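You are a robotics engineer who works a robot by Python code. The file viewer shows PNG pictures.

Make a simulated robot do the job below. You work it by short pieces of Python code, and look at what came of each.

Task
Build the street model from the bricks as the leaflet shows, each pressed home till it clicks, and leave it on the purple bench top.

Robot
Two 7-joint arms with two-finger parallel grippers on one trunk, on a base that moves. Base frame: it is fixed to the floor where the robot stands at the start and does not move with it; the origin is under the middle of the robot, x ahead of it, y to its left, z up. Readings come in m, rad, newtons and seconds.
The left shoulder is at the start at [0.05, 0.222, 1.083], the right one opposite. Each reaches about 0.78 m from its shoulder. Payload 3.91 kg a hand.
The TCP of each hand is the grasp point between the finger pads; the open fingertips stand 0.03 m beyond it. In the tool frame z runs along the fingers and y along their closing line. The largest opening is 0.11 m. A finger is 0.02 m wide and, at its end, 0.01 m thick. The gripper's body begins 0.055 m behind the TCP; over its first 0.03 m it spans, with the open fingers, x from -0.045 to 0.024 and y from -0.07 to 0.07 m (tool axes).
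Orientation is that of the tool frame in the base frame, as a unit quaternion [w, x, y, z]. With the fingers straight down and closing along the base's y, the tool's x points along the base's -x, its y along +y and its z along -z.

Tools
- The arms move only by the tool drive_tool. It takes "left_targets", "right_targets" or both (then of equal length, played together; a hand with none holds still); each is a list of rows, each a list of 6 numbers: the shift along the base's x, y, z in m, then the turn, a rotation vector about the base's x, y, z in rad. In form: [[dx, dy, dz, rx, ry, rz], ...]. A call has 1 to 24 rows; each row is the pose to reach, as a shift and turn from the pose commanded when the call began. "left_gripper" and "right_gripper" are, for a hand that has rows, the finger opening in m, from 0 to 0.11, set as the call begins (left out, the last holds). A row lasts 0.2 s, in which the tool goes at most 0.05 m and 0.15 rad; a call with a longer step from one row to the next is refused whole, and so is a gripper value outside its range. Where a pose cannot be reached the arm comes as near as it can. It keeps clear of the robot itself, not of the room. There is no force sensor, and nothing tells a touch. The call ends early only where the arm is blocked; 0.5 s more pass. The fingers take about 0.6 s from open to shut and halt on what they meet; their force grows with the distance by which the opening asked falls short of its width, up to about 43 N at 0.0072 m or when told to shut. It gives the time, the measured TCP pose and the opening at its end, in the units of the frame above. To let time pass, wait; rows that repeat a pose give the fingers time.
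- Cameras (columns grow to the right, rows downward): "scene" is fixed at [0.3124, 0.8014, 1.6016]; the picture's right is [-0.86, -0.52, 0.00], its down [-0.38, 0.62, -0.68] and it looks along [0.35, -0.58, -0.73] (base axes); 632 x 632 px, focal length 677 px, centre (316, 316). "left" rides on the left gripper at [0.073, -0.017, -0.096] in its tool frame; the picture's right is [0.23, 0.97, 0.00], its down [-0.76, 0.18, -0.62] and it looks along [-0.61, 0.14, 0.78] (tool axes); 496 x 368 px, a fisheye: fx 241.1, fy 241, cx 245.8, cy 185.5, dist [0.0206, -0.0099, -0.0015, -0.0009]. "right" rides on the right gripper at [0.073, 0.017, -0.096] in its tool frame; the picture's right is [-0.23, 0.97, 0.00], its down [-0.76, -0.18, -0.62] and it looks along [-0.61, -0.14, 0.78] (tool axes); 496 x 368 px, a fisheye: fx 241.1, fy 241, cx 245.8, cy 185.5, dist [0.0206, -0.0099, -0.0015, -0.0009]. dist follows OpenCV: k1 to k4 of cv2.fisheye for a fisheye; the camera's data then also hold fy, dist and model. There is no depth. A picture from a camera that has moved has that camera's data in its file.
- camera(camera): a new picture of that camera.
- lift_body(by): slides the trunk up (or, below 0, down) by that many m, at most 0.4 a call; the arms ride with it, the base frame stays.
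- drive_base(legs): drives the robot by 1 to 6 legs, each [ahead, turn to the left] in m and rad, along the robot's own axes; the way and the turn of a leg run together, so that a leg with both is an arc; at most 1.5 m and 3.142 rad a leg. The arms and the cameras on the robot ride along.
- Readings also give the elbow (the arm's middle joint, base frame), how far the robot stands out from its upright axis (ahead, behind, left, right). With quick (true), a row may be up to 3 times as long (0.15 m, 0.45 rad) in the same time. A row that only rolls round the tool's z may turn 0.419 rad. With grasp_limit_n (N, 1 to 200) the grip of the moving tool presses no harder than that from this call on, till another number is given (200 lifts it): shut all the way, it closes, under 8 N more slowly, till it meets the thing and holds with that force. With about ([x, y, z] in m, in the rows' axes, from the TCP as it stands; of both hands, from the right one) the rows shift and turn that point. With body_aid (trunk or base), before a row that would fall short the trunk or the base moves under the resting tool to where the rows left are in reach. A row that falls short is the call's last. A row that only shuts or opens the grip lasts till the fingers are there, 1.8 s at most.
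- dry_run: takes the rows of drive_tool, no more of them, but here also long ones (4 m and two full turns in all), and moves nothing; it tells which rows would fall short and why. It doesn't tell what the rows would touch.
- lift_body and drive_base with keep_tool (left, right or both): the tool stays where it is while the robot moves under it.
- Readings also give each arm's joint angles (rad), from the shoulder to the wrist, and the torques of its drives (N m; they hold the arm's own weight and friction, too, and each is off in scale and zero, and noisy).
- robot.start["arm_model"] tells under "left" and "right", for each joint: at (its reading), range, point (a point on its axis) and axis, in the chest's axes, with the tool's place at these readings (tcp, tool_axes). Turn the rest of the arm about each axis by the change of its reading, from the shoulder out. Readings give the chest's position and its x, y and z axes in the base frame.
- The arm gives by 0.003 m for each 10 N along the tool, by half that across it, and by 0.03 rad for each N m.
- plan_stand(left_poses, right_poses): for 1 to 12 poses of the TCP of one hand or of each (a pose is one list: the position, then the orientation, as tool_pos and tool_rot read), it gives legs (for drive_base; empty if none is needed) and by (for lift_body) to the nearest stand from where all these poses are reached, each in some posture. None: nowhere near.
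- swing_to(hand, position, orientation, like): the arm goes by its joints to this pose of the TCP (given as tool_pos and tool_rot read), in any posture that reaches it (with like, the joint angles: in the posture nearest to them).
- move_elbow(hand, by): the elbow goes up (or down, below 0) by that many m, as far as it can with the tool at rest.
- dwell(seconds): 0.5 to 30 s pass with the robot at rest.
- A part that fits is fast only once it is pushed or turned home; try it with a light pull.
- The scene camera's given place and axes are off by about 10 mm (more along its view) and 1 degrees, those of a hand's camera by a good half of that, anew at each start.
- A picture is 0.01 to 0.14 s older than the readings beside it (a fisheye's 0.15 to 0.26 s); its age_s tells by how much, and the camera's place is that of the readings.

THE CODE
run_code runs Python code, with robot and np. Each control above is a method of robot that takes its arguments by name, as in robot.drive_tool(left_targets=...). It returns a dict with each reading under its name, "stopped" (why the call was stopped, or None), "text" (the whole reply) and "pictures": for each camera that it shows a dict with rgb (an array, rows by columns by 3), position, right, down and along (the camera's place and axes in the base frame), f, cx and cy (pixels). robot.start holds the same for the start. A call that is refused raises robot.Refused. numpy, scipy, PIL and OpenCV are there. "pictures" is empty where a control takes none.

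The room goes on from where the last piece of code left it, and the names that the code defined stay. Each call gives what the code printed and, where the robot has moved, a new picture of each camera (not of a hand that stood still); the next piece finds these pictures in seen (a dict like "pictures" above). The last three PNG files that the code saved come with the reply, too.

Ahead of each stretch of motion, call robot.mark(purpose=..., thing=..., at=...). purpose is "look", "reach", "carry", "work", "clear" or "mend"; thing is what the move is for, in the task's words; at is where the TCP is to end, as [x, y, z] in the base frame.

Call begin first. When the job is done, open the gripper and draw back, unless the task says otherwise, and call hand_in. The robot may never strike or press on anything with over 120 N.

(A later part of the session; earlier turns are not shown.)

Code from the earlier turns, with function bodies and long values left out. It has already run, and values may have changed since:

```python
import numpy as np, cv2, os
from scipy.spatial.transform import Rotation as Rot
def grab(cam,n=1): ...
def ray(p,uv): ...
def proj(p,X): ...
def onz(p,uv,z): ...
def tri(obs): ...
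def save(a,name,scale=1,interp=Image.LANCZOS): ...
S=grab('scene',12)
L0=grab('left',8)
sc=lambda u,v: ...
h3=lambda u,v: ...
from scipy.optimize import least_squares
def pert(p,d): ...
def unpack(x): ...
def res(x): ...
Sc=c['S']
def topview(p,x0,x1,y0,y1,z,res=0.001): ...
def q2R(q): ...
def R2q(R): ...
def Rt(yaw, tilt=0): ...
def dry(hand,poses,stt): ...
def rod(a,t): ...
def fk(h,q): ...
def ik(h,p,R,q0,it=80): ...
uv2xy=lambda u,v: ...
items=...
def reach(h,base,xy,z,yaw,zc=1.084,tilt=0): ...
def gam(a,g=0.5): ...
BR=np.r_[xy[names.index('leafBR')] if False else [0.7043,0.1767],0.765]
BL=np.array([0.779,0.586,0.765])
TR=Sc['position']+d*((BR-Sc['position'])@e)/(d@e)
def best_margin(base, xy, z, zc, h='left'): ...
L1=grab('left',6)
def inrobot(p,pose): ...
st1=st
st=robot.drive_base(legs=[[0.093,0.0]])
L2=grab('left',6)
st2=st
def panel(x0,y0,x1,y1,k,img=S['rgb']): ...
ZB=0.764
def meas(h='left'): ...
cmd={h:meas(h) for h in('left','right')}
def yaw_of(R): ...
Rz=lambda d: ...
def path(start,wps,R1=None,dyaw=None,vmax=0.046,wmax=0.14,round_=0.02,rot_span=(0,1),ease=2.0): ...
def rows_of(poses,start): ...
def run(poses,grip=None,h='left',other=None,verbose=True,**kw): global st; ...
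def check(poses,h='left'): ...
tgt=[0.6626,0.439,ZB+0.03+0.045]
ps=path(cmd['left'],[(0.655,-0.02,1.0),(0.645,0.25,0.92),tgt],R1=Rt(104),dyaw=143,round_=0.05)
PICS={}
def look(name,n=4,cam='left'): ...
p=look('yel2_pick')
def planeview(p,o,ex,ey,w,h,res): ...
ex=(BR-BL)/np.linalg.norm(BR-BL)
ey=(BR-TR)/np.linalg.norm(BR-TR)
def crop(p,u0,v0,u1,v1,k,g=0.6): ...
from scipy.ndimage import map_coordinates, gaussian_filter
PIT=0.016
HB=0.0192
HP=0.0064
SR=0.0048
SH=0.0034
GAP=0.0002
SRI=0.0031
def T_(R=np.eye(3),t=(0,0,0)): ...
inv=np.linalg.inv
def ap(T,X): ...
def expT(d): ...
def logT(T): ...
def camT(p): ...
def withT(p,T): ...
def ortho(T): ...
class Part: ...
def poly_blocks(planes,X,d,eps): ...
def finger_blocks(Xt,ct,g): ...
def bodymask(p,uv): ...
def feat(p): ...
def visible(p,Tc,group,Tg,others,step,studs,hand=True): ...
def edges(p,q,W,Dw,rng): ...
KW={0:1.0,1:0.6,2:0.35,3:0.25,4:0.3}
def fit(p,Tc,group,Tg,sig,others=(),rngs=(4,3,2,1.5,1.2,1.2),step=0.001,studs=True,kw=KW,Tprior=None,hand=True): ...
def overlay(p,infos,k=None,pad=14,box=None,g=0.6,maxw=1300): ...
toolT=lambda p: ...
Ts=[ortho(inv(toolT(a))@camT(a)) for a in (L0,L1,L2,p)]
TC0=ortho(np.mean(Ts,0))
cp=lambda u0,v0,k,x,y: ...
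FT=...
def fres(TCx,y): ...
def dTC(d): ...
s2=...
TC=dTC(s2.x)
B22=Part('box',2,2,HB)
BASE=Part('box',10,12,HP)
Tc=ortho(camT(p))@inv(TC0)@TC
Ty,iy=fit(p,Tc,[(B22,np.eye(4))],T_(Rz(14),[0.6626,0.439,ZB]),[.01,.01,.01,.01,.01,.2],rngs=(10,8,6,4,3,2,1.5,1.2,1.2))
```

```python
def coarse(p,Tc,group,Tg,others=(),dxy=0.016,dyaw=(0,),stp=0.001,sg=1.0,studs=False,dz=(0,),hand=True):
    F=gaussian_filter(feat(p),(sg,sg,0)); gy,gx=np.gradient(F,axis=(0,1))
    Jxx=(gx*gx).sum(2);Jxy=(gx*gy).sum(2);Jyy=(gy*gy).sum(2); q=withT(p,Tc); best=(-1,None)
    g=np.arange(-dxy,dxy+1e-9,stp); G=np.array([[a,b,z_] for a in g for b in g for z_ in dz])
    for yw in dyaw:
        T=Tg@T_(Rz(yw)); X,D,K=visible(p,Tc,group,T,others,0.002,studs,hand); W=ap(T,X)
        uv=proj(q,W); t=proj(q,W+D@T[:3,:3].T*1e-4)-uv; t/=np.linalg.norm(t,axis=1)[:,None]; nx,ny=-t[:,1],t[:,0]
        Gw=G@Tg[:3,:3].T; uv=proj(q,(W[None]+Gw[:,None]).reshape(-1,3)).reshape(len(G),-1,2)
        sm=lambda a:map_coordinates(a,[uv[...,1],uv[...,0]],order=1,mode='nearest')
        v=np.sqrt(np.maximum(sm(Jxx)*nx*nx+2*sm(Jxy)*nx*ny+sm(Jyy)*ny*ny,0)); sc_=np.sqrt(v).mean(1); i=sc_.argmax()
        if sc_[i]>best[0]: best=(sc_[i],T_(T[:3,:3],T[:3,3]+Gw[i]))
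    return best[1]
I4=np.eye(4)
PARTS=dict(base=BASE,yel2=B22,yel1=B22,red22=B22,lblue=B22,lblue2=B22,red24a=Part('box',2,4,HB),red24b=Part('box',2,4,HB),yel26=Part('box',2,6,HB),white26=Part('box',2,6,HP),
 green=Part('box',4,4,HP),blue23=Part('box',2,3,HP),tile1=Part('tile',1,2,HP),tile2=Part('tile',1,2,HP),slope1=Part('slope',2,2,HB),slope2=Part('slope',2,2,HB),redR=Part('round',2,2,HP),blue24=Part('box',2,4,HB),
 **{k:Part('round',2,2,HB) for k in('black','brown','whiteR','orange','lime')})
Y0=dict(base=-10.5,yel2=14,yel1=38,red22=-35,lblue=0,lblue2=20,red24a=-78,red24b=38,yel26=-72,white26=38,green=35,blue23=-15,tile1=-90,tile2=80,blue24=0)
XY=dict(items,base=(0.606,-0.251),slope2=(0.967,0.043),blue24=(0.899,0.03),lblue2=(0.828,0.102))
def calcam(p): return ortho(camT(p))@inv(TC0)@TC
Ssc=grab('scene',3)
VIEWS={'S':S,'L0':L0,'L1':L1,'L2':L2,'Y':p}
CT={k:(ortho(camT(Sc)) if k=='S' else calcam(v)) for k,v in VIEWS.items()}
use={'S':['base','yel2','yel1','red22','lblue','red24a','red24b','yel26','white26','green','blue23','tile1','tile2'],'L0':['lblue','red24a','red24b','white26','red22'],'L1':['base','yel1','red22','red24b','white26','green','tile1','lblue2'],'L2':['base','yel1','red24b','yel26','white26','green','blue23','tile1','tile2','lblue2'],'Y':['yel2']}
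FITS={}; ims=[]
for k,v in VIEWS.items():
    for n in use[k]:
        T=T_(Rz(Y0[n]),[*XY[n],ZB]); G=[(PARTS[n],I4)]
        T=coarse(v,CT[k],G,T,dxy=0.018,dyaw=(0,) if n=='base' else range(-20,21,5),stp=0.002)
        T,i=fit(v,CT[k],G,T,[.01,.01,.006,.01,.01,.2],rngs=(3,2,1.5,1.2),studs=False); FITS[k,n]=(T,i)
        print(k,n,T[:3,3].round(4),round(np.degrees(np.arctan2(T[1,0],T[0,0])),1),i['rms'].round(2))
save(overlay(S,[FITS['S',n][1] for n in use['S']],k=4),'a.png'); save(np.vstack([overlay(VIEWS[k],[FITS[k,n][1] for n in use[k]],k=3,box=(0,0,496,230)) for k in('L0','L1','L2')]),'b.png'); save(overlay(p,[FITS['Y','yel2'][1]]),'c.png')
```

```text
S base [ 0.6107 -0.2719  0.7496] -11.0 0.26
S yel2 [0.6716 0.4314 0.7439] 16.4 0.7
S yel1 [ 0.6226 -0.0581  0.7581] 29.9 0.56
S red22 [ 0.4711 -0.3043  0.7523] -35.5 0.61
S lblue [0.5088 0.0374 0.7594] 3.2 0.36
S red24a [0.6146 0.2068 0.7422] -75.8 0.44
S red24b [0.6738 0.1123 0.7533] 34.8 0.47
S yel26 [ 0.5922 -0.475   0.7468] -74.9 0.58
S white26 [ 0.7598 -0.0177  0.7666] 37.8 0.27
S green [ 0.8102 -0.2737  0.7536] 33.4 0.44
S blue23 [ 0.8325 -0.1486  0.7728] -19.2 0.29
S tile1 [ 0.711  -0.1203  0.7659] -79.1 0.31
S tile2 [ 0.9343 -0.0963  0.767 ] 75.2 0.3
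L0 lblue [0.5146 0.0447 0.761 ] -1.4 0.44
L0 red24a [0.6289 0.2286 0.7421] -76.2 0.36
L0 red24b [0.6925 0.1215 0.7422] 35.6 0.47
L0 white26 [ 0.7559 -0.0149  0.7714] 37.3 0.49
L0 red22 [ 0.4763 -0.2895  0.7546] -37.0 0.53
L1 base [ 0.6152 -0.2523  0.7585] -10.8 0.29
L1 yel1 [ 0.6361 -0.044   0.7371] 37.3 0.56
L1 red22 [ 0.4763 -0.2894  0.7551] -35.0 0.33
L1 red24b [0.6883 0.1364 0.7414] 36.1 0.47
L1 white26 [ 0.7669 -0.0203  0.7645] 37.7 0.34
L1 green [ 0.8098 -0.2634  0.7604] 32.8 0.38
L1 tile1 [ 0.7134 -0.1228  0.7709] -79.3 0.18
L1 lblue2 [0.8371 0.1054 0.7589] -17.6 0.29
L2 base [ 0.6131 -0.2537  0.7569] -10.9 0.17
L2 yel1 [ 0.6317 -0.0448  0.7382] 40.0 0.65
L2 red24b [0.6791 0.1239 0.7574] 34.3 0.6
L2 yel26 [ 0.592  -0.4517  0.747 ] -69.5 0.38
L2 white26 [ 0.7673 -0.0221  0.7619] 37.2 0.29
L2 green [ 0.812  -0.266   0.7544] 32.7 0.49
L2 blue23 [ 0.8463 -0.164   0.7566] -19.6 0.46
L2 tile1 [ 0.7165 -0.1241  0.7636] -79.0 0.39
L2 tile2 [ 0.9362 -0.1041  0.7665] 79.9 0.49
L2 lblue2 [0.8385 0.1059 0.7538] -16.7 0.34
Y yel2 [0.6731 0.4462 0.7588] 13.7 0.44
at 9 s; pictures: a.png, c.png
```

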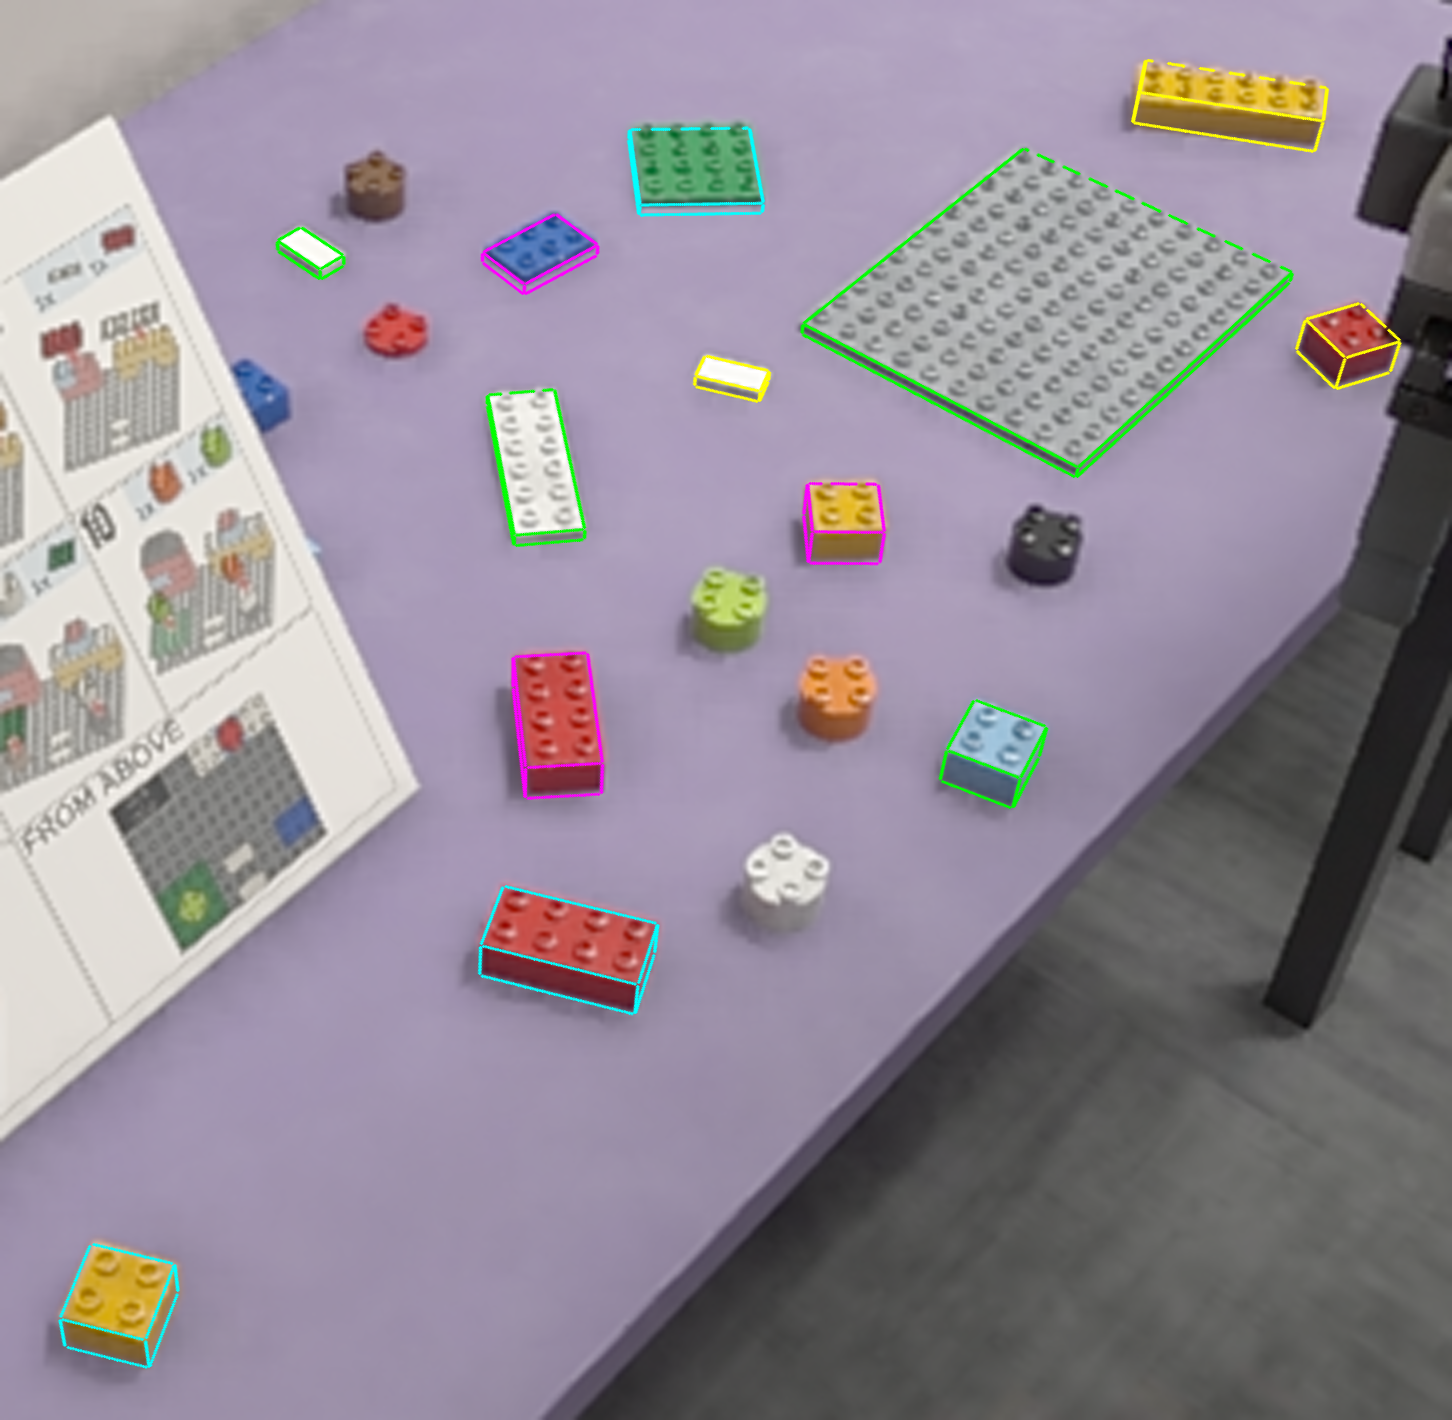

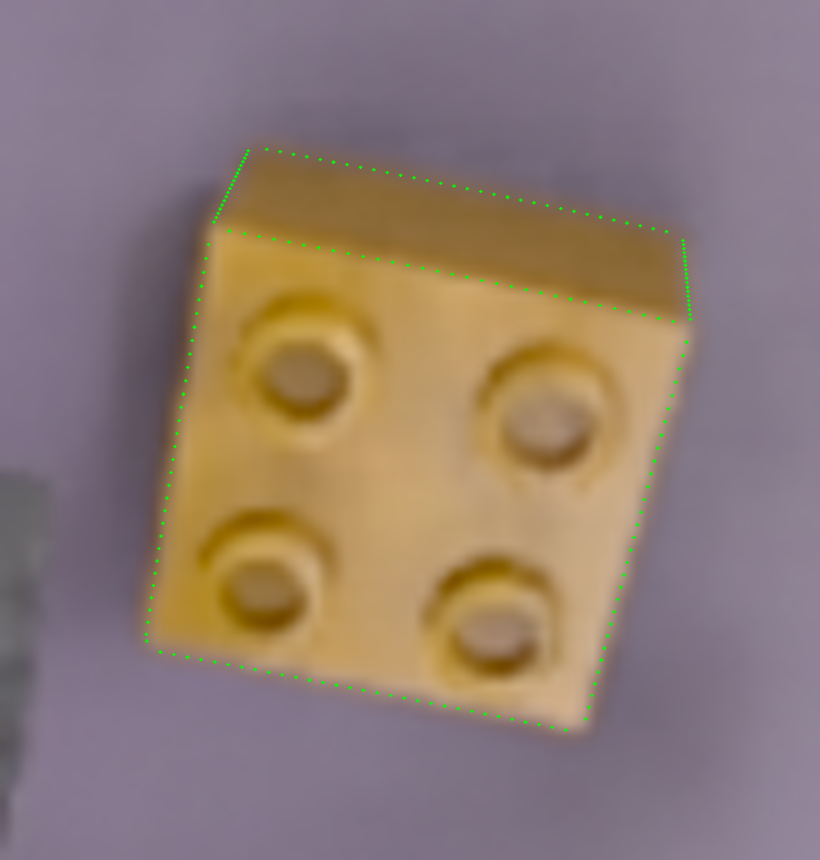

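```python
GAMMA=1.0; CHW=1.0
def feat(p):
    key=('feat',GAMMA,CHW)
    if key not in p:
        l=(np.clip(p['rgb'],0,255)/255.)**GAMMA; m=(l@[0.3,0.59,0.11])[...,None]
        p[key]=gaussian_filter(np.concatenate([m*1.7,(l-m)*CHW],2)/(np.median(m[:150])+0.02),(0.5,0.5,0))
    return p[key]
for GAMMA in (0.6,1.0,1.5,2.2):
    o=[]
    for k,n in [('L2','base'),('L2','yel26'),('L2','white26'),('L2','green'),('L2','blue23'),('L2','tile1'),('L2','red24b'),('L1','red22'),('L1','tile1'),('L1','yel1'),('L0','lblue'),('L0','red24a'),('Y','yel2')]:
        T,i=fit(VIEWS[k],CT[k],[(PARTS[n],I4)],FITS[k,n][0],[.03,.03,.03,.003,.003,.2],rngs=(2,1.5,1.2),studs=False,kw={0:1,1:0.3})
        o.append('%s %.1f(%.2f)'%(n,T[2,3]*1000-760,i['rms']))
    print(GAMMA,' '.join(o))
# edge profiles across the brick's top edges
T,i=FITS['Y','yel2']
for sel in [(abs(i['X'][:,0]-s_)<1e-5)&(i['X'][:,2]>0.019) for s_ in(B22.a,-B22.a)]+[(abs(i['X'][:,1]-B22.a)<1e-5)&(i['X'][:,2]>0.019)]:
    ss=np.arange(-4,4.1,0.5); c_=i['uv'][sel][:,None]+i['n'][sel][:,None]*ss[None,:,None]
    print(np.array([map_coordinates(p['rgb'][...,k],[c_[...,1],c_[...,0]],order=3).mean(0) for k in range(3)]).round().astype(int))
```

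```text
0.6 base -3.6(0.21) yel26 -3.7(0.36) white26 0.4(0.24) green 2.5(0.39) blue23 9.3(0.43) tile1 0.7(0.33) red24b -12.3(0.34) red22 -5.6(0.33) tile1 9.4(0.15) yel1 -5.3(0.31) lblue 0.1(0.45) red24a -19.7(0.31) yel2 -1.8(0.23)
1.0 base -3.8(0.22) yel26 -3.4(0.25) white26 -0.7(0.23) green 5.9(0.37) blue23 12.4(0.44) tile1 -3.6(0.35) red24b -8.4(0.32) red22 -7.2(0.35) tile1 4.0(0.14) yel1 -3.0(0.22) lblue -1.9(0.43) red24a -14.1(0.23) yel2 -1.7(0.18)
1.5 base -4.0(0.22) yel26 -3.6(0.21) white26 -2.0(0.21) green 9.8(0.36) blue23 18.4(0.44) tile1 -8.9(0.35) red24b -2.9(0.30) red22 -8.9(0.39) tile1 -2.7(0.16) yel1 -2.6(0.21) lblue -4.0(0.41) red24a -2.7(0.23) yel2 -1.7(0.22)
2.2 base -4.3(0.23) yel26 -4.3(0.20) white26 -3.7(0.20) green 14.5(0.35) blue23 23.9(0.50) tile1 -15.8(0.35) red24b 8.5(0.27) red22 -11.3(0.42) tile1 -11.8(0.17) yel1 -3.7(0.23) lblue -6.0(0.39) red24a 5.9(0.15) yel2 -2.2(0.29)
[[141 142 143 144 144 142 134 119  97  76  61  53  50  50  51  52  53]
 [ 92  93  94  95  96  96  92  81  65  50  41  37  38  39  41  42  43]
 [ 24  26  27  29  32  37  40  40  36  33  35  39  45  50  52  54  55]]
[[ 79  78  78  78  78  80  87 102 124 145 161 169 171 171 170 168 166]
 [ 68  67  67  66  65  64  67  77  94 111 123 129 130 128 127 125 122]
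 [ 85  85  84  81  77  72  69  70  77  85  90  90  88  85  82  79  74]]
[[145 153 157 159 158 153 143 128 109  95  86  83  82  81  81  82  82]
 [ 99 106 110 112 112 110 104  94  81  71  67  67  67  68  69  69  69]
 [ 40  45  50  54  58  64  69  71  72  73  78  83  87  89  90  90  90]]
at 9 s; pictures: none, as the robot has not moved
```

```python
GAMMA=1.1
KW={0:1.0,1:0.4,2:0.3,3:0.25,4:0.3}
def refit_all():
    for (k,n),(T,i) in list(FITS.items()):
        FITS[k,n]=fit(VIEWS[k],CT[k],[(PARTS[n],I4)],T,[.02,.02,.01,.005,.005,.2],rngs=(2,1.5,1.2),studs=False,kw=KW,step=0.002)
refit_all()
yawT=lambda T:np.degrees(np.arctan2(T[1,0],T[0,0]))
def BA(usecam=0.5):
    objs=sorted({n for k,n in FITS}); vs=[k for k in VIEWS if k!='S']
    o0={n:[(*T[:2,3],np.radians(yawT(T))) for (k,m),(T,i) in FITS.items() if m==n][-1] for n in objs}
    def un(x):
        TCx=dTC(x[:6]); C={'S':ortho(camT(pert(S,x[10:16])))}
        for j,k in enumerate(vs):
            v=VIEWS[k]; A_=toolT(v); Bq=ortho(camT(v))@inv(TC0); A_=A_@expT(usecam*logT(inv(A_)@Bq))
            C[k]=A_@expT(x[16+6*j:22+6*j])@TCx
        ob=x[16+6*len(vs):].reshape(-1,3)
        return TCx,C,{n:T_(Rz(np.degrees(o[2])),[o[0],o[1],x[9]]) for n,o in zip(objs,ob)}
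    def res(x):
        TCx,C,O=un(x); r=[fres(TCx,x[6:9]),x[:6]/[.004,.004,.005,.008,.008,.008],x[10:16]/[.008,.008,.008,.012,.012,.012],x[16:16+6*len(vs)]/np.tile([.0008]*3+[.002]*3,len(vs))]
        for (k,n),(T,i) in FITS.items():
            w=i['w']/(1+(i['r']/0.4)**2); w=w*min(1,25/w.sum()) if n!='base' else w*min(1,80/w.sum())
            r.append(((proj(withT(VIEWS[k],C[k]),ap(O[n],i['X']))-i['m'])*i['n']).sum(1)*np.sqrt(w)/0.4)
        return np.concatenate(r)
    x0=np.r_[s2.x,0.758,np.zeros(6+6*len(vs)),np.concatenate([o0[n] for n in objs])]
    sol=least_squares(res,x0,x_scale=0.001,loss='soft_l1',max_nfev=30); sd=np.sqrt(np.diag(inv(sol.jac.T@sol.jac)))
    print('cost',sol.cost,'\nhand-eye',sol.x[:6].round(4),sd[:6].round(4),'\nfinger',sol.x[6:9].round(4),'bench',sol.x[9].round(4),sd[9].round(4),'\nscene',sol.x[10:16].round(4),'\nviews',sol.x[16:16+6*len(vs)].reshape(-1,6).round(4))
    return sol,un(sol.x)
sol,(TC,CTn,OBJ)=BA()
for n,T in OBJ.items(): print(n,T[:3,3].round(4),round(yawT(T),1))
print('brick in tool frame',logT(TC@inv(CT['Y'])@FITS['Y','yel2'][0]).round(4))
```

```text
cost 436.67462394947967 
hand-eye [-0.0048  0.0038  0.0076 -0.0054  0.0038 -0.0003] [0.0006 0.0003 0.001  0.0016 0.002  0.0019] 
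finger [0.0096 0.0009 0.03  ] bench 0.7574 0.0012 
scene [ 0.0104  0.0099 -0.002   0.0089 -0.004   0.0028] 
views [[ 0.0009  0.0012 -0.0011 -0.0003  0.0023 -0.0005]
 [ 0.     -0.0008  0.0006  0.     -0.0012  0.0009]
 [-0.0004  0.001  -0.0005  0.0007 -0.0005 -0.0017]
 [ 0.001  -0.0001  0.0008 -0.      0.0004  0.    ]]
base [ 0.6132 -0.2533  0.7574] -10.7
blue23 [ 0.8463 -0.1619  0.7574] -18.8
green [ 0.8107 -0.2636  0.7574] 32.8
lblue [0.515  0.0445 0.7574] 1.2
lblue2 [0.8355 0.1046 0.7574] -16.7
red22 [ 0.4744 -0.2892  0.7574] -34.6
red24a [0.6161 0.2249 0.7574] -76.4
red24b [0.6784 0.1224 0.7574] 35.8
tile1 [ 0.7191 -0.1215  0.7574] -79.3
tile2 [ 0.9451 -0.1003  0.7574] 76.1
white26 [ 0.7693 -0.0186  0.7574] 37.3
yel1 [ 0.6283 -0.0511  0.7574] 33.2
yel2 [0.6733 0.4435 0.7574] 13.7
yel26 [ 0.5923 -0.4485  0.7574] -69.6
brick in tool frame [-1.9000e-03 -1.1400e-02  8.0800e-02 -2.2231e+00  2.2081e+00 -7.1000e-03]
at 9 s; pictures: none, as the robot has not moved
```

```python
ZB=0.7574
def descend(target,R1,frac=0.45,vmax=0.025):
    """from the commanded pose to a target given in measured coordinates; sideways part is done in the upper stretch"""
    pm,Rm=meas(); pc,Rc=cmd['left']; t=pc+(np.array(target)-pm); R=R1@Rm.T@Rc
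    mid=np.array([t[0],t[1],pc[2]+(t[2]-pc[2])*frac])
    return path(cmd['left'],[mid,t],R1=R,vmax=vmax,rot_span=(0,frac),round_=0.003,ease=1.0)
def grip(w,**kw): return run([cmd['left']],grip=w,**kw)
run(descend([0.6733,0.4435,ZB+0.037],Rt(103.7)))
pa=look('yel2_open',3)
grip(0.0)
pb=look('yel2_shut',4)
for pp in (pa,pb):
    Tc=toolT(pp)@TC; G=[(B22,I4)]
    T=coarse(pp,Tc,G,OBJ['yel2'],dxy=0.004); T,i=fit(pp,Tc,G,T,[.01,.01,.01,.02,.02,.1],rngs=(3,2,1.5,1.2,1.2)); pp['fit']=(T,i)
    print(logT(T).round(4),'in tool',logT(inv(toolT(pp))@T@T_(Rt(90))).round(4),i['sd'].round(4),i['rms'],logT(inv(toolT(pp))@ortho(camT(pp))@inv(TC0)).round(4))
save(np.hstack([overlay(pp,[pp['fit'][1]],box=(185,100,290,200),k=8) for pp in(pa,pb)]),'a.png')
```

```text
t 9.7 n 3 pos [0.6737 0.4442 0.7942] err mm [ 0.   0.5 -0.7] rot mrad [-1.6  1.2  1.3] grip 0.0597 q [ 1.77  2.25 -1.9   1.02 -1.59  1.36 -1.85] elbow [0.4409, 0.2873, 1.0416]
t 10.6 n 1 pos [0.6737 0.4442 0.7942] err mm [ 0.   0.5 -0.7] rot mrad [-1.6  1.2  1.3] grip 0.0305 q [ 1.77  2.25 -1.9   1.02 -1.59  1.36 -1.85] elbow [0.4409, 0.2873, 1.0416]
[ 0.6713  0.4442  0.7571  0.0114 -0.0048  0.2368] in tool [-0.0006  0.0024  0.0371  0.0049 -0.0123  0.0014] [0.0001 0.0001 0.0002 0.0042 0.0039 0.0025] 0.3155807404729039 [-0.0004 -0.0009 -0.0016 -0.0001 -0.0021  0.0012]
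[0.6734 0.4443 0.7581 0.008  0.0028 0.2392] in tool [-0.0002  0.0003  0.0361 -0.0031 -0.0098 -0.001 ] [0.0002 0.0002 0.0002 0.0043 0.0073 0.0057] 0.37179505032859567 [-0.0004 -0.0008 -0.0016  0.0001 -0.0024  0.0012]
at 11 s; pictures: scene, left, a.png
```

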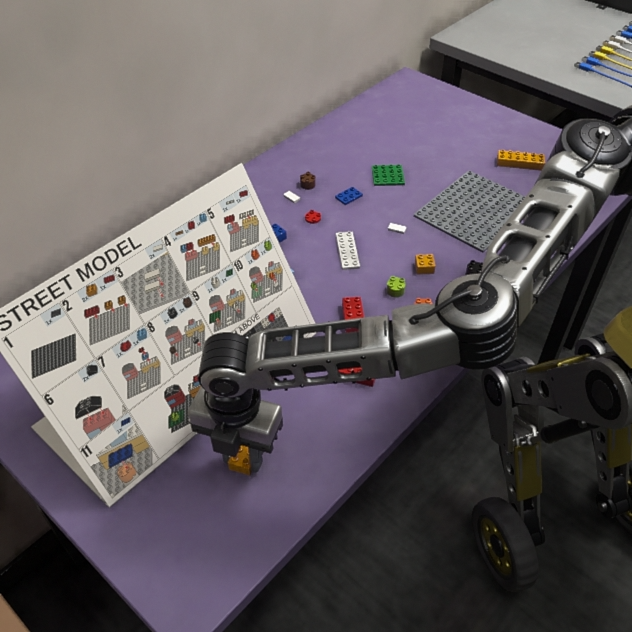

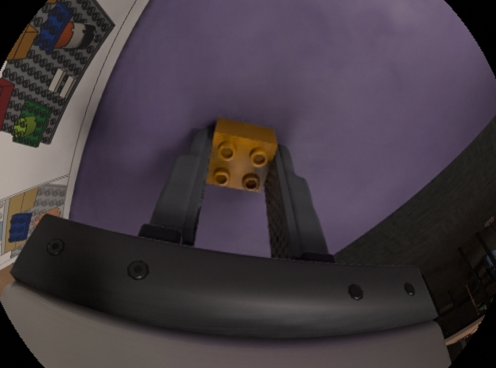

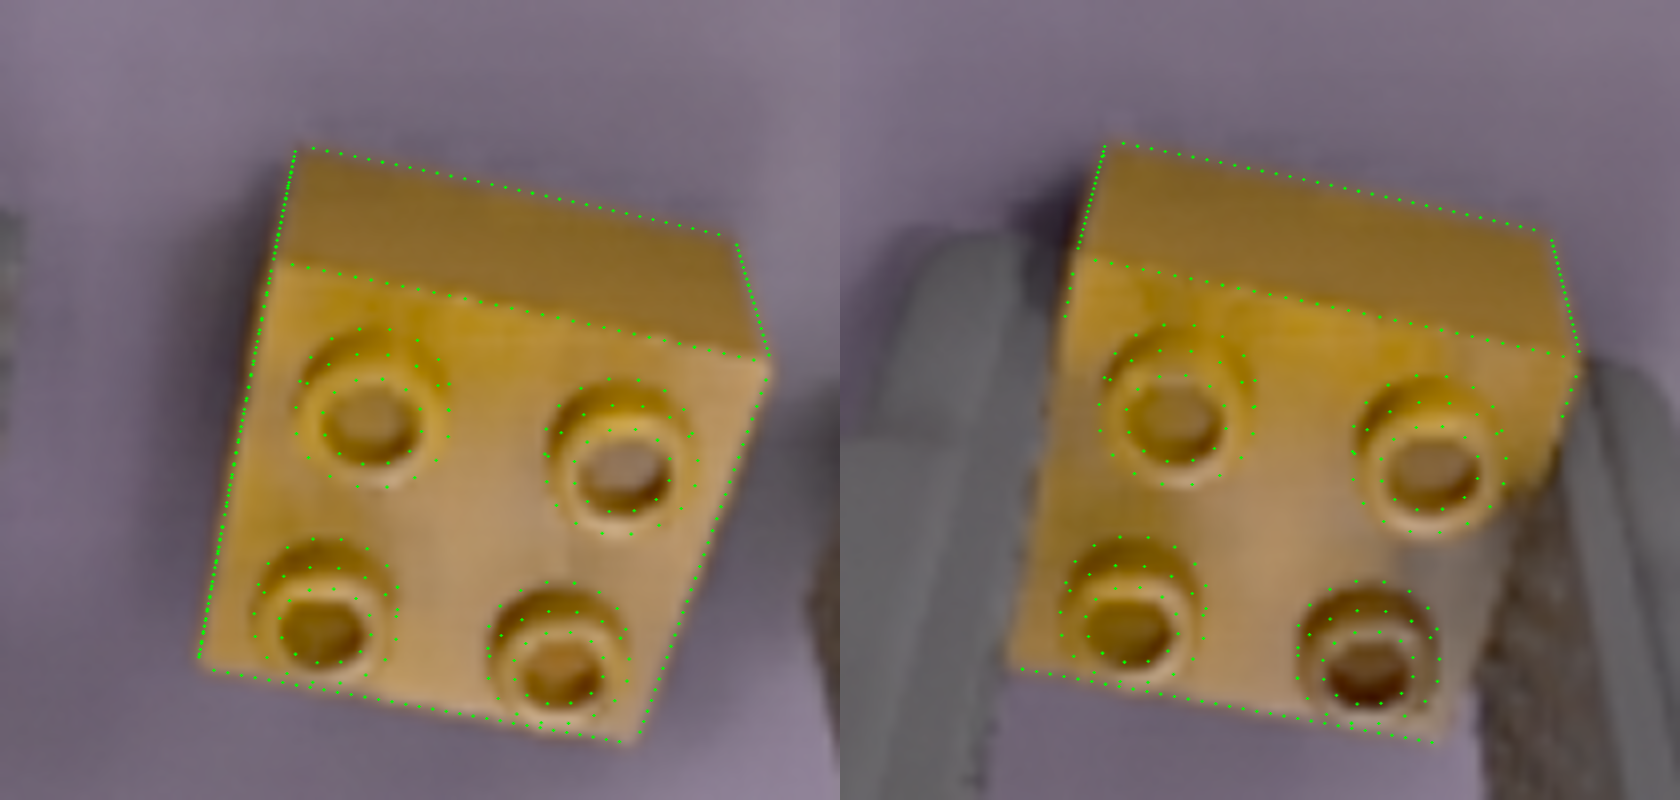

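```python
def score(pp,part,T0,kw=KW):
    Tc=toolT(pp)@TC; T,i=fit(pp,Tc,[(part,I4)],T0,[.01,.01,.01,.003,.003,.1],rngs=(1.5,1.2,1.2),kw=kw)
    return T,i
for SH in (0.0034,0.004,0.0045,0.005,0.0055):
    T,i=score(pa,B22,pa['fit'][0]); print('SH',SH,[ (k,np.average(np.minimum(i['r'][i['K']==k]**2,1),weights=i['w'][i['K']==k]+1e-6).round(3)) for k in range(5)],logT(T).round(4))
SH=0.0045
for hb in (0.018,0.0186,0.0192,0.0198):
    T,i=score(pa,Part('box',2,2,hb),pa['fit'][0]); print('HB',hb,[ (k,np.average(np.minimum(i['r'][i['K']==k]**2,1),weights=i['w'][i['K']==k]+1e-6).round(3)) for k in range(5)],logT(T).round(4))
for hp in (0.004,0.005,0.0056,0.0064,0.0075,0.0096):
    print('HP',hp,[(n,fit(VIEWS[k],CT[k],[(Part('tile',PARTS[n].nx,PARTS[n].ny,hp),I4)],FITS[k,n][0],[.01,.01,.01,.003,.003,.1],rngs=(1.5,1.2,1.2),studs=False,kw={0:1,1:1})[1]['rms'].round(2)) for k,n in [('S','base'),('S','green'),('S','white26'),('S','tile1'),('S','blue23')]])
T,i=score(pa,B22,pa['fit'][0])
save(np.hstack([overlay(pa,[i],box=(195,112,280,200),k=10),crop(pa,195,112,280,200,10)]),'a.png')
save(np.hstack([crop(S,330,225,370,275,14,1),crop(S,380,215,420,265,14,1),crop(S,460,215,500,265,14,1)]),'b.png')
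```

```text
SH 0.0034 [(0, np.float64(0.044)), (1, np.float64(0.027)), (2, np.float64(0.538)), (3, np.float64(0.101)), (4, np.float64(0.474))] [ 0.6713  0.4442  0.7571  0.0116 -0.0049  0.2367]
SH 0.004 [(0, np.float64(0.043)), (1, np.float64(0.028)), (2, np.float64(0.303)), (3, np.float64(0.103)), (4, np.float64(0.231))] [ 0.6713  0.4442  0.7571  0.0118 -0.0048  0.2366]
SH 0.0045 [(0, np.float64(0.042)), (1, np.float64(0.031)), (2, np.float64(0.249)), (3, np.float64(0.121)), (4, np.float64(0.178))] [ 0.6713  0.4442  0.757   0.012  -0.0048  0.2367]
SH 0.005 [(0, np.float64(0.042)), (1, np.float64(0.033)), (2, np.float64(0.33)), (3, np.float64(0.154)), (4, np.float64(0.331))] [ 0.6713  0.4442  0.757   0.0125 -0.0047  0.2368]
SH 0.0055 [(0, np.float64(0.04)), (1, np.float64(0.031)), (2, np.float64(0.422)), (3, np.float64(0.146)), (4, np.float64(0.586))] [ 0.6713  0.4442  0.757   0.0124 -0.0048  0.237 ]
HB 0.018 [(0, np.float64(0.043)), (1, np.float64(0.201)), (2, np.float64(0.246)), (3, np.float64(0.154)), (4, np.float64(0.175))] [ 0.6714  0.444   0.7583  0.0106 -0.0051  0.237 ]
HB 0.0186 [(0, np.float64(0.043)), (1, np.float64(0.049)), (2, np.float64(0.247)), (3, np.float64(0.152)), (4, np.float64(0.175))] [ 0.6713  0.4441  0.7577  0.0108 -0.005   0.2368]
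HB 0.0192 [(0, np.float64(0.042)), (1, np.float64(0.031)), (2, np.float64(0.249)), (3, np.float64(0.121)), (4, np.float64(0.178))] [ 0.6713  0.4442  0.757   0.012  -0.0048  0.2367]
HB 0.0198 [(0, np.float64(0.044)), (1, np.float64(0.116)), (2, np.float64(0.25)), (3, np.float64(0.114)), (4, np.float64(0.18))] [ 0.6713  0.4442  0.7564  0.0126 -0.0047  0.2365]
HP 0.004 [('base', np.float64(0.43)), ('green', np.float64(0.42)), ('white26', np.float64(0.3)), ('tile1', np.float64(0.43)), ('blue23', np.float64(0.54))]
HP 0.005 [('base', np.float64(0.35)), ('green', np.float64(0.41)), ('white26', np.float64(0.27)), ('tile1', np.float64(0.29)), ('blue23', np.float64(0.4))]
HP 0.0056 [('base', np.float64(0.26)), ('green', np.float64(0.41)), ('white26', np.float64(0.27)), ('tile1', np.float64(0.25)), ('blue23', np.float64(0.38))]
HP 0.0064 [('base', np.float64(0.25)), ('green', np.float64(0.41)), ('white26', np.float64(0.28)), ('tile1', np.float64(0.25)), ('blue23', np.float64(0.38))]
HP 0.0075 [('base', np.float64(0.3)), ('green', np.float64(0.46)), ('white26', np.float64(0.32)), ('tile1', np.float64(0.31)), ('blue23', np.float64(0.38))]
HP 0.0096 [('base', np.float64(0.28)), ('green', np.float64(0.4)), ('white26', np.float64(0.38)), ('tile1', np.float64(0.43)), ('blue23', np.float64(0.5))]
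at 11 s; pictures: a.png, b.png
```

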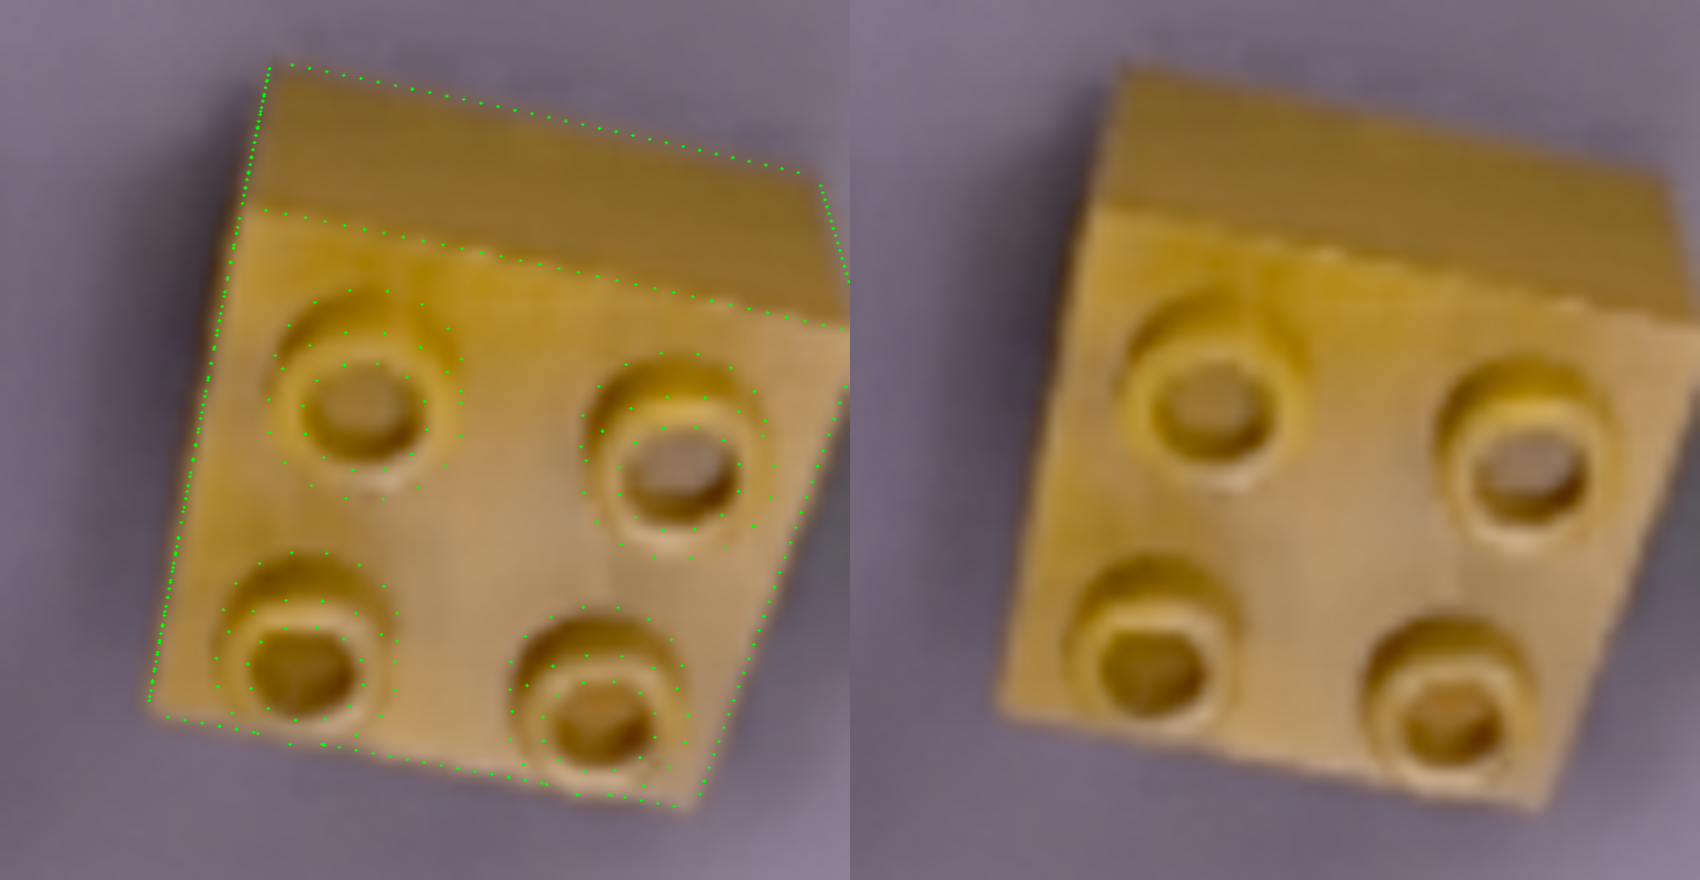

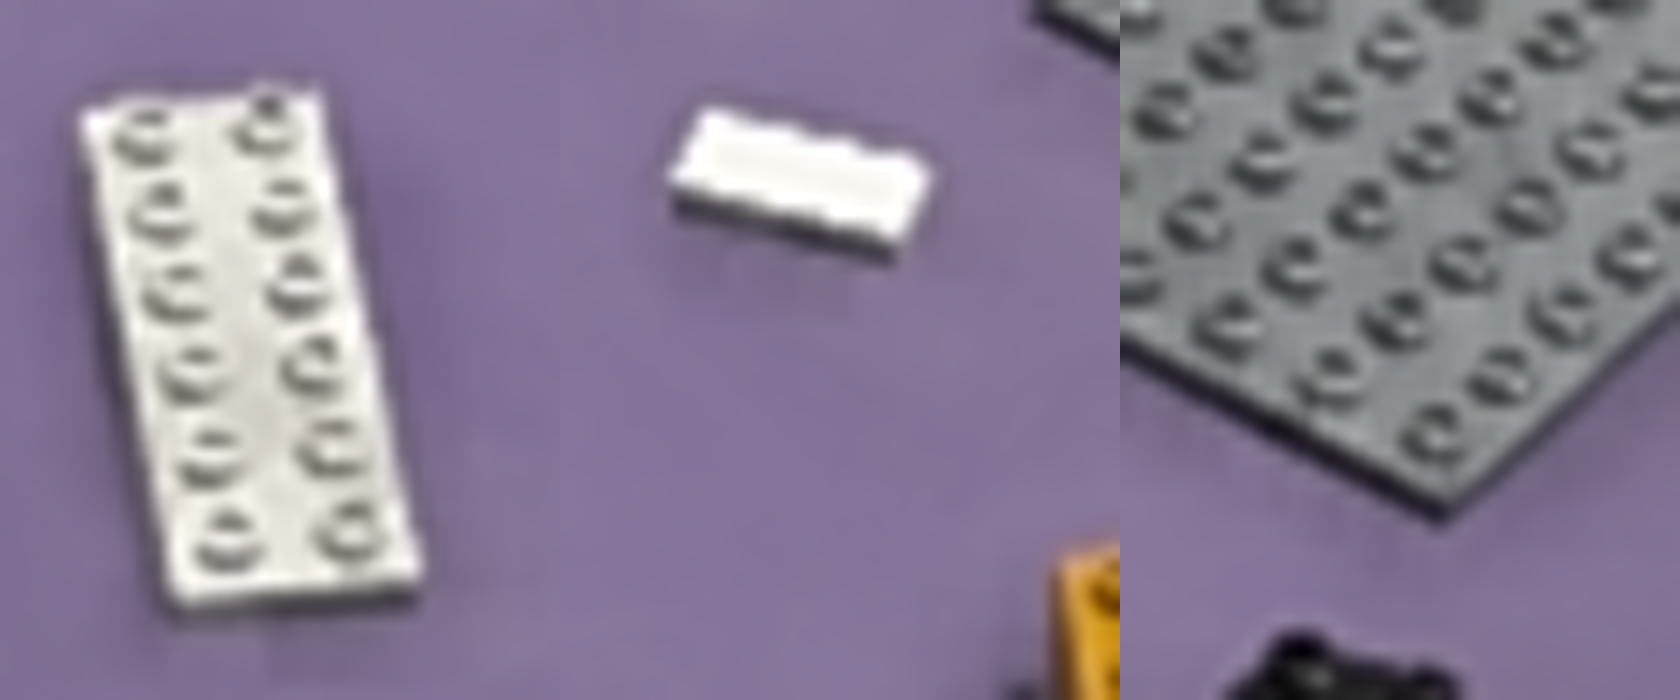

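```python
SH=0.0045; SR=0.0047; SRI=0.003
def cell(c0,c1,r0,r1,z,yaw=0): return T_(Rz(yaw),[(4.5-(r0+r1)/2)*PIT,(5.5-(c0+c1)/2)*PIT,HP+z])
TB=OBJ['base'].copy(); BUILT=[(BASE,I4)]
Tin=inv(toolT(pb))@pb['fit'][0]
Tin=T_(Rt(90).T,[-0.0003,0.0002,0.0369])   # brick in the tool frame
goal=cell(6,7,0,1,0)
Tt=TB@T_(t=[0,0,0.013])@goal@inv(Tin)
pc=cmd['left'][0]
ps=path(cmd['left'],[pc+[0,0,0.045],(0.64,0.2,0.86),(0.655,-0.1,0.86),Tt[:3,3]+[0,0.01,0.03],Tt[:3,3]],R1=Tt[:3,:3],rot_span=(0.08,0.9),round_=0.02)
print(len(ps),check(ps),Tt[:3,3],yaw_of(Tt[:3,:3]))
robot.mark(purpose='carry',thing='yellow 2x2 brick',at=[float(a) for a in Tt[:3,3]-[0,0,0.013]])
run(ps)
pp=look('yel2_place',5); Tc=toolT(pp)@TC
Tb,ib=fit(pp,Tc,[(B22,I4)],toolT(pp)@Tin,[.002,.002,.002,.02,.02,.02],rngs=(3,2,1.5,1.2,1.2))
Tp=coarse(pp,Tc,BUILT,TB,others=[(B22,Tb)],dxy=0.005)
Tp,ip=fit(pp,Tc,BUILT,Tp,[.005,.005,.005,.01,.01,.03],others=[(B22,Tb)],rngs=(3,2,1.5,1.2,1.2),step=0.002)
print('brick in tool',logT(inv(toolT(pp))@Tb@T_(Rt(90))).round(4),ib['sd'].round(4),ib['rms']); print('plate',logT(Tp).round(4),ip['sd'].round(4),ip['rms'])
print('brick rel goal',logT(inv(Tp@goal)@Tb).round(4))
save(overlay(pp,[ib,ip],k=4),'a.png')
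```

```text
19 every row is in reach [ 0.67325987 -0.2812906   0.81366628] 79.25644256442956
t 14.9 n 19 pos [ 0.6736 -0.2812  0.8133] err mm [ 0.3  0.1 -0.4] rot mrad [-2.8  0.3  3.4] grip 0.0305 q [ 1.52  0.76 -1.78  1.85 -1.68  1.34  0.03] elbow [0.7125, -0.0045, 1.0687]
brick in tool [-0.0002  0.0002  0.0361  0.0011 -0.0144  0.0011] [0.0001 0.0002 0.0002 0.0042 0.0067 0.0053] 0.2758759389091525
plate [ 6.132e-01 -2.526e-01  7.586e-01 -1.000e-04  7.000e-04 -1.889e-01] [0.     0.     0.0001 0.001  0.0009 0.0004] 0.40648378478587405
brick rel goal [ 0.0005 -0.0007  0.0123  0.0118 -0.002   0.0037]
at 15 s; pictures: scene, left, a.png
```

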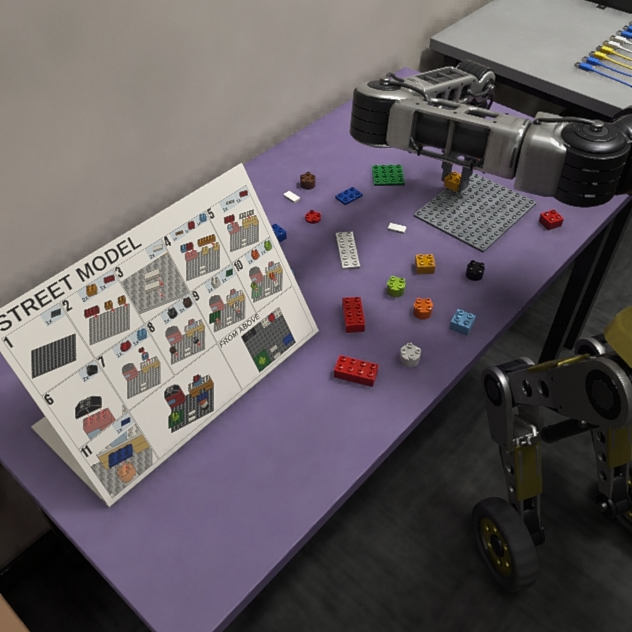

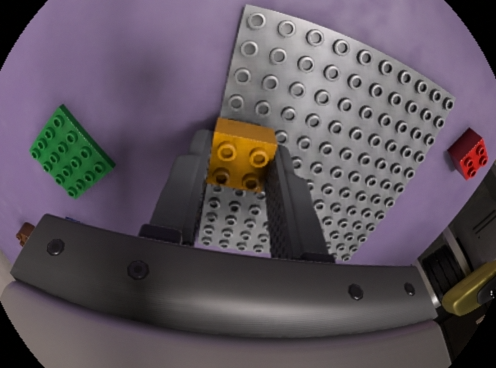

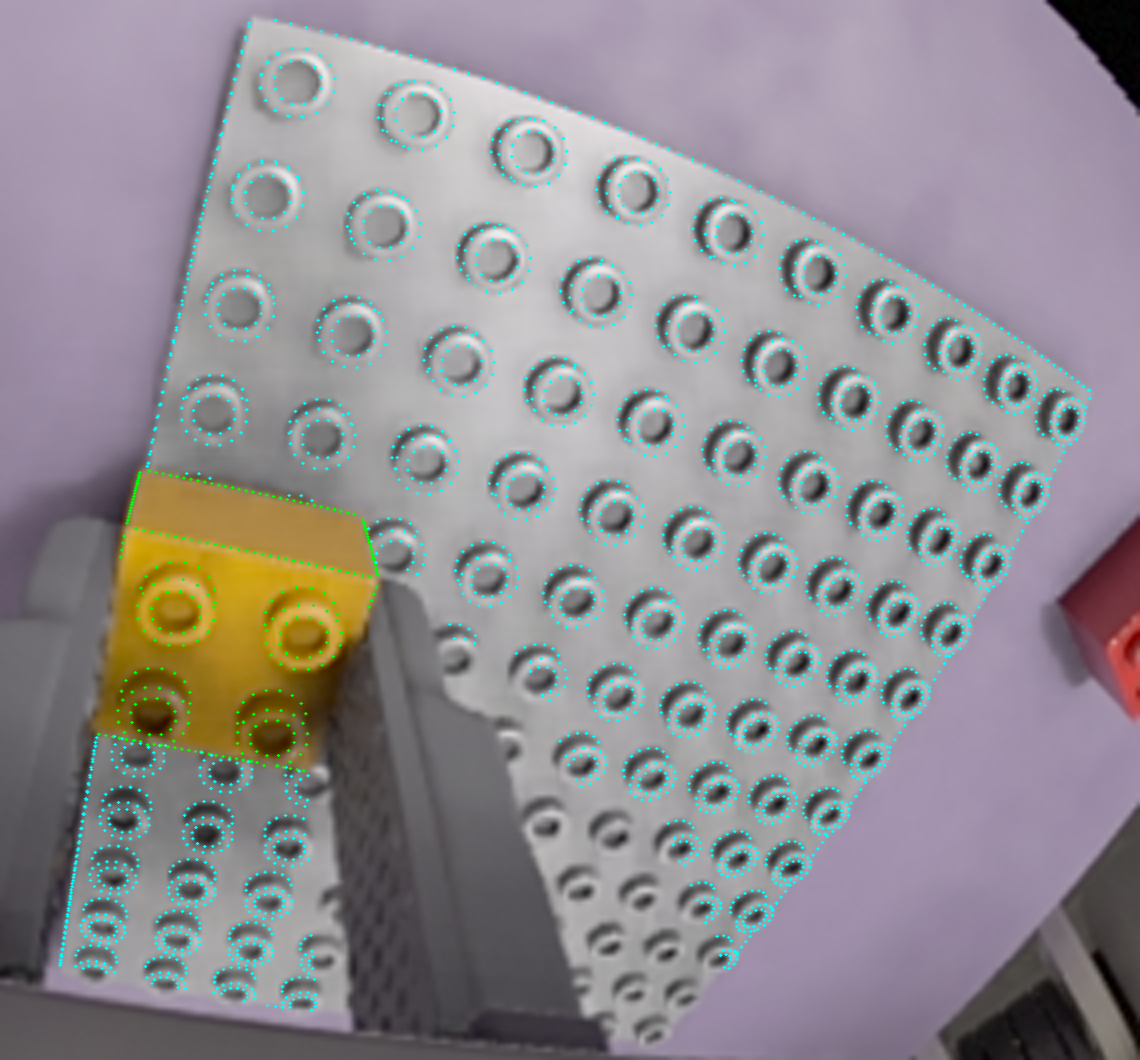

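```python
def measure(name,part,Tin,goal,n=5,sig=(.0015,.001,.0012,.003,.004,.01),show=True,rngs=(3,2,1.5,1.2,1.2),dxy=0.004,pp=None,held_kw=None):
    global TB
    pp=pp or look(name,n); Tc=toolT(pp)@TC; G=[(part,I4)]
    Tb,ib=fit(pp,Tc,G,toolT(pp)@Tin,sig,rngs=rngs,others=[(a,TB@b) for a,b in BUILT],kw=held_kw or KW)
    Tp=coarse(pp,Tc,BUILT,TB,others=[(part,Tb)],dxy=dxy,studs=True,sg=0.6) if dxy else TB
    Tp,ip=fit(pp,Tc,BUILT,Tp,[.005,.005,.005,.01,.01,.03],others=[(part,Tb)],rngs=(3,2,1.5,1.2,1.2),step=0.002)
    rel=inv(Tp@goal)@Tb; Ti=inv(toolT(pp))@Tb
    print('held: d mm',(logT(inv(Tin)@Ti)*1000).round(1),'rms %.2f'%ib['rms'],'| plate',(Tp[:3,3]).round(4),(Rot.from_matrix(Tp[:3,:3]).as_euler('xyz',degrees=True)).round(2),'rms %.2f'%ip['rms'],'\n  brick rel goal mm/mrad',(logT(rel)*1000).round(1))
    if show: save(overlay(pp,[ib,ip],k=5,box=(130,20,400,230)),name+'.png')
    pp.update(Tb=Tb,Tp=Tp,ib=ib,ip=ip,rel=rel,Tin=Ti); return pp
def aim(pp,goal,tilt=False):
    """commanded tool pose that puts the held brick at home"""
    Tg=pp['Tp']@goal; Tb=pp['Tb']; dR=Rz(yawT(Tg@inv(Tb))) if not tilt else Tg[:3,:3]@Tb[:3,:3].T
    Tm=toolT(pp); pn=Tg[:3,3]+dR@(Tm[:3,3]-Tb[:3,3]); pc,Rc=cmd['left']
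    return pc+(pn-Tm[:3,3]),dR@Rc
m=measure('yel2_place',B22,Tin,goal,pp=pp,show=False)
ph,Rh=aim(m,goal); print(ph,cmd['left'][0])
robot.mark(purpose='work',thing='yellow 2x2 brick',at=[float(a) for a in ph])
up=lambda mm:(ph+[0,0,mm/1000],Rh)
run([up(8),up(5),up(2.5),up(1)]); print(st['left_joint torques'])
m1=measure('a',B22,m['Tin'],goal,n=3,dxy=0)
```

```text
held: d mm [ 0.  -0.4  0.8  2.8 -0.3 -1.1] rms 0.30 | plate [ 0.6132 -0.2526  0.7586] [-1.000e-02  4.000e-02 -1.082e+01] rms 0.41 
  brick rel goal mm/mrad [ 0.5 -1.  12.2  0.2 -1.3  3.6]
[ 0.67291071 -0.28024734  0.80141689] [ 0.67325987 -0.2812906   0.81366628]
t 15.9 n 4 pos [ 0.6743 -0.2808  0.8058] err mm [ 1.4 -0.6  3.4] rot mrad [ 0.  0. -3.] grip 0.0305 q [ 1.5   0.76 -1.78  1.84 -1.7   1.33  0.02] elbow [0.7133, -0.0047, 1.0675]
[9.02, -0.8, 3.75, 0.41, -0.12, -0.34, -0.02]
held: d mm [ 0.   0.   0.2  3.6 -1.  -0.1] rms 0.29 | plate [ 0.6135 -0.2529  0.7562] [  0.15   0.07 -10.86] rms 0.49 
  brick rel goal mm/mrad [ 0.8  0.   7.4  3.9 -2.6 -5.7]
at 16 s; pictures: scene, left, a.png
```

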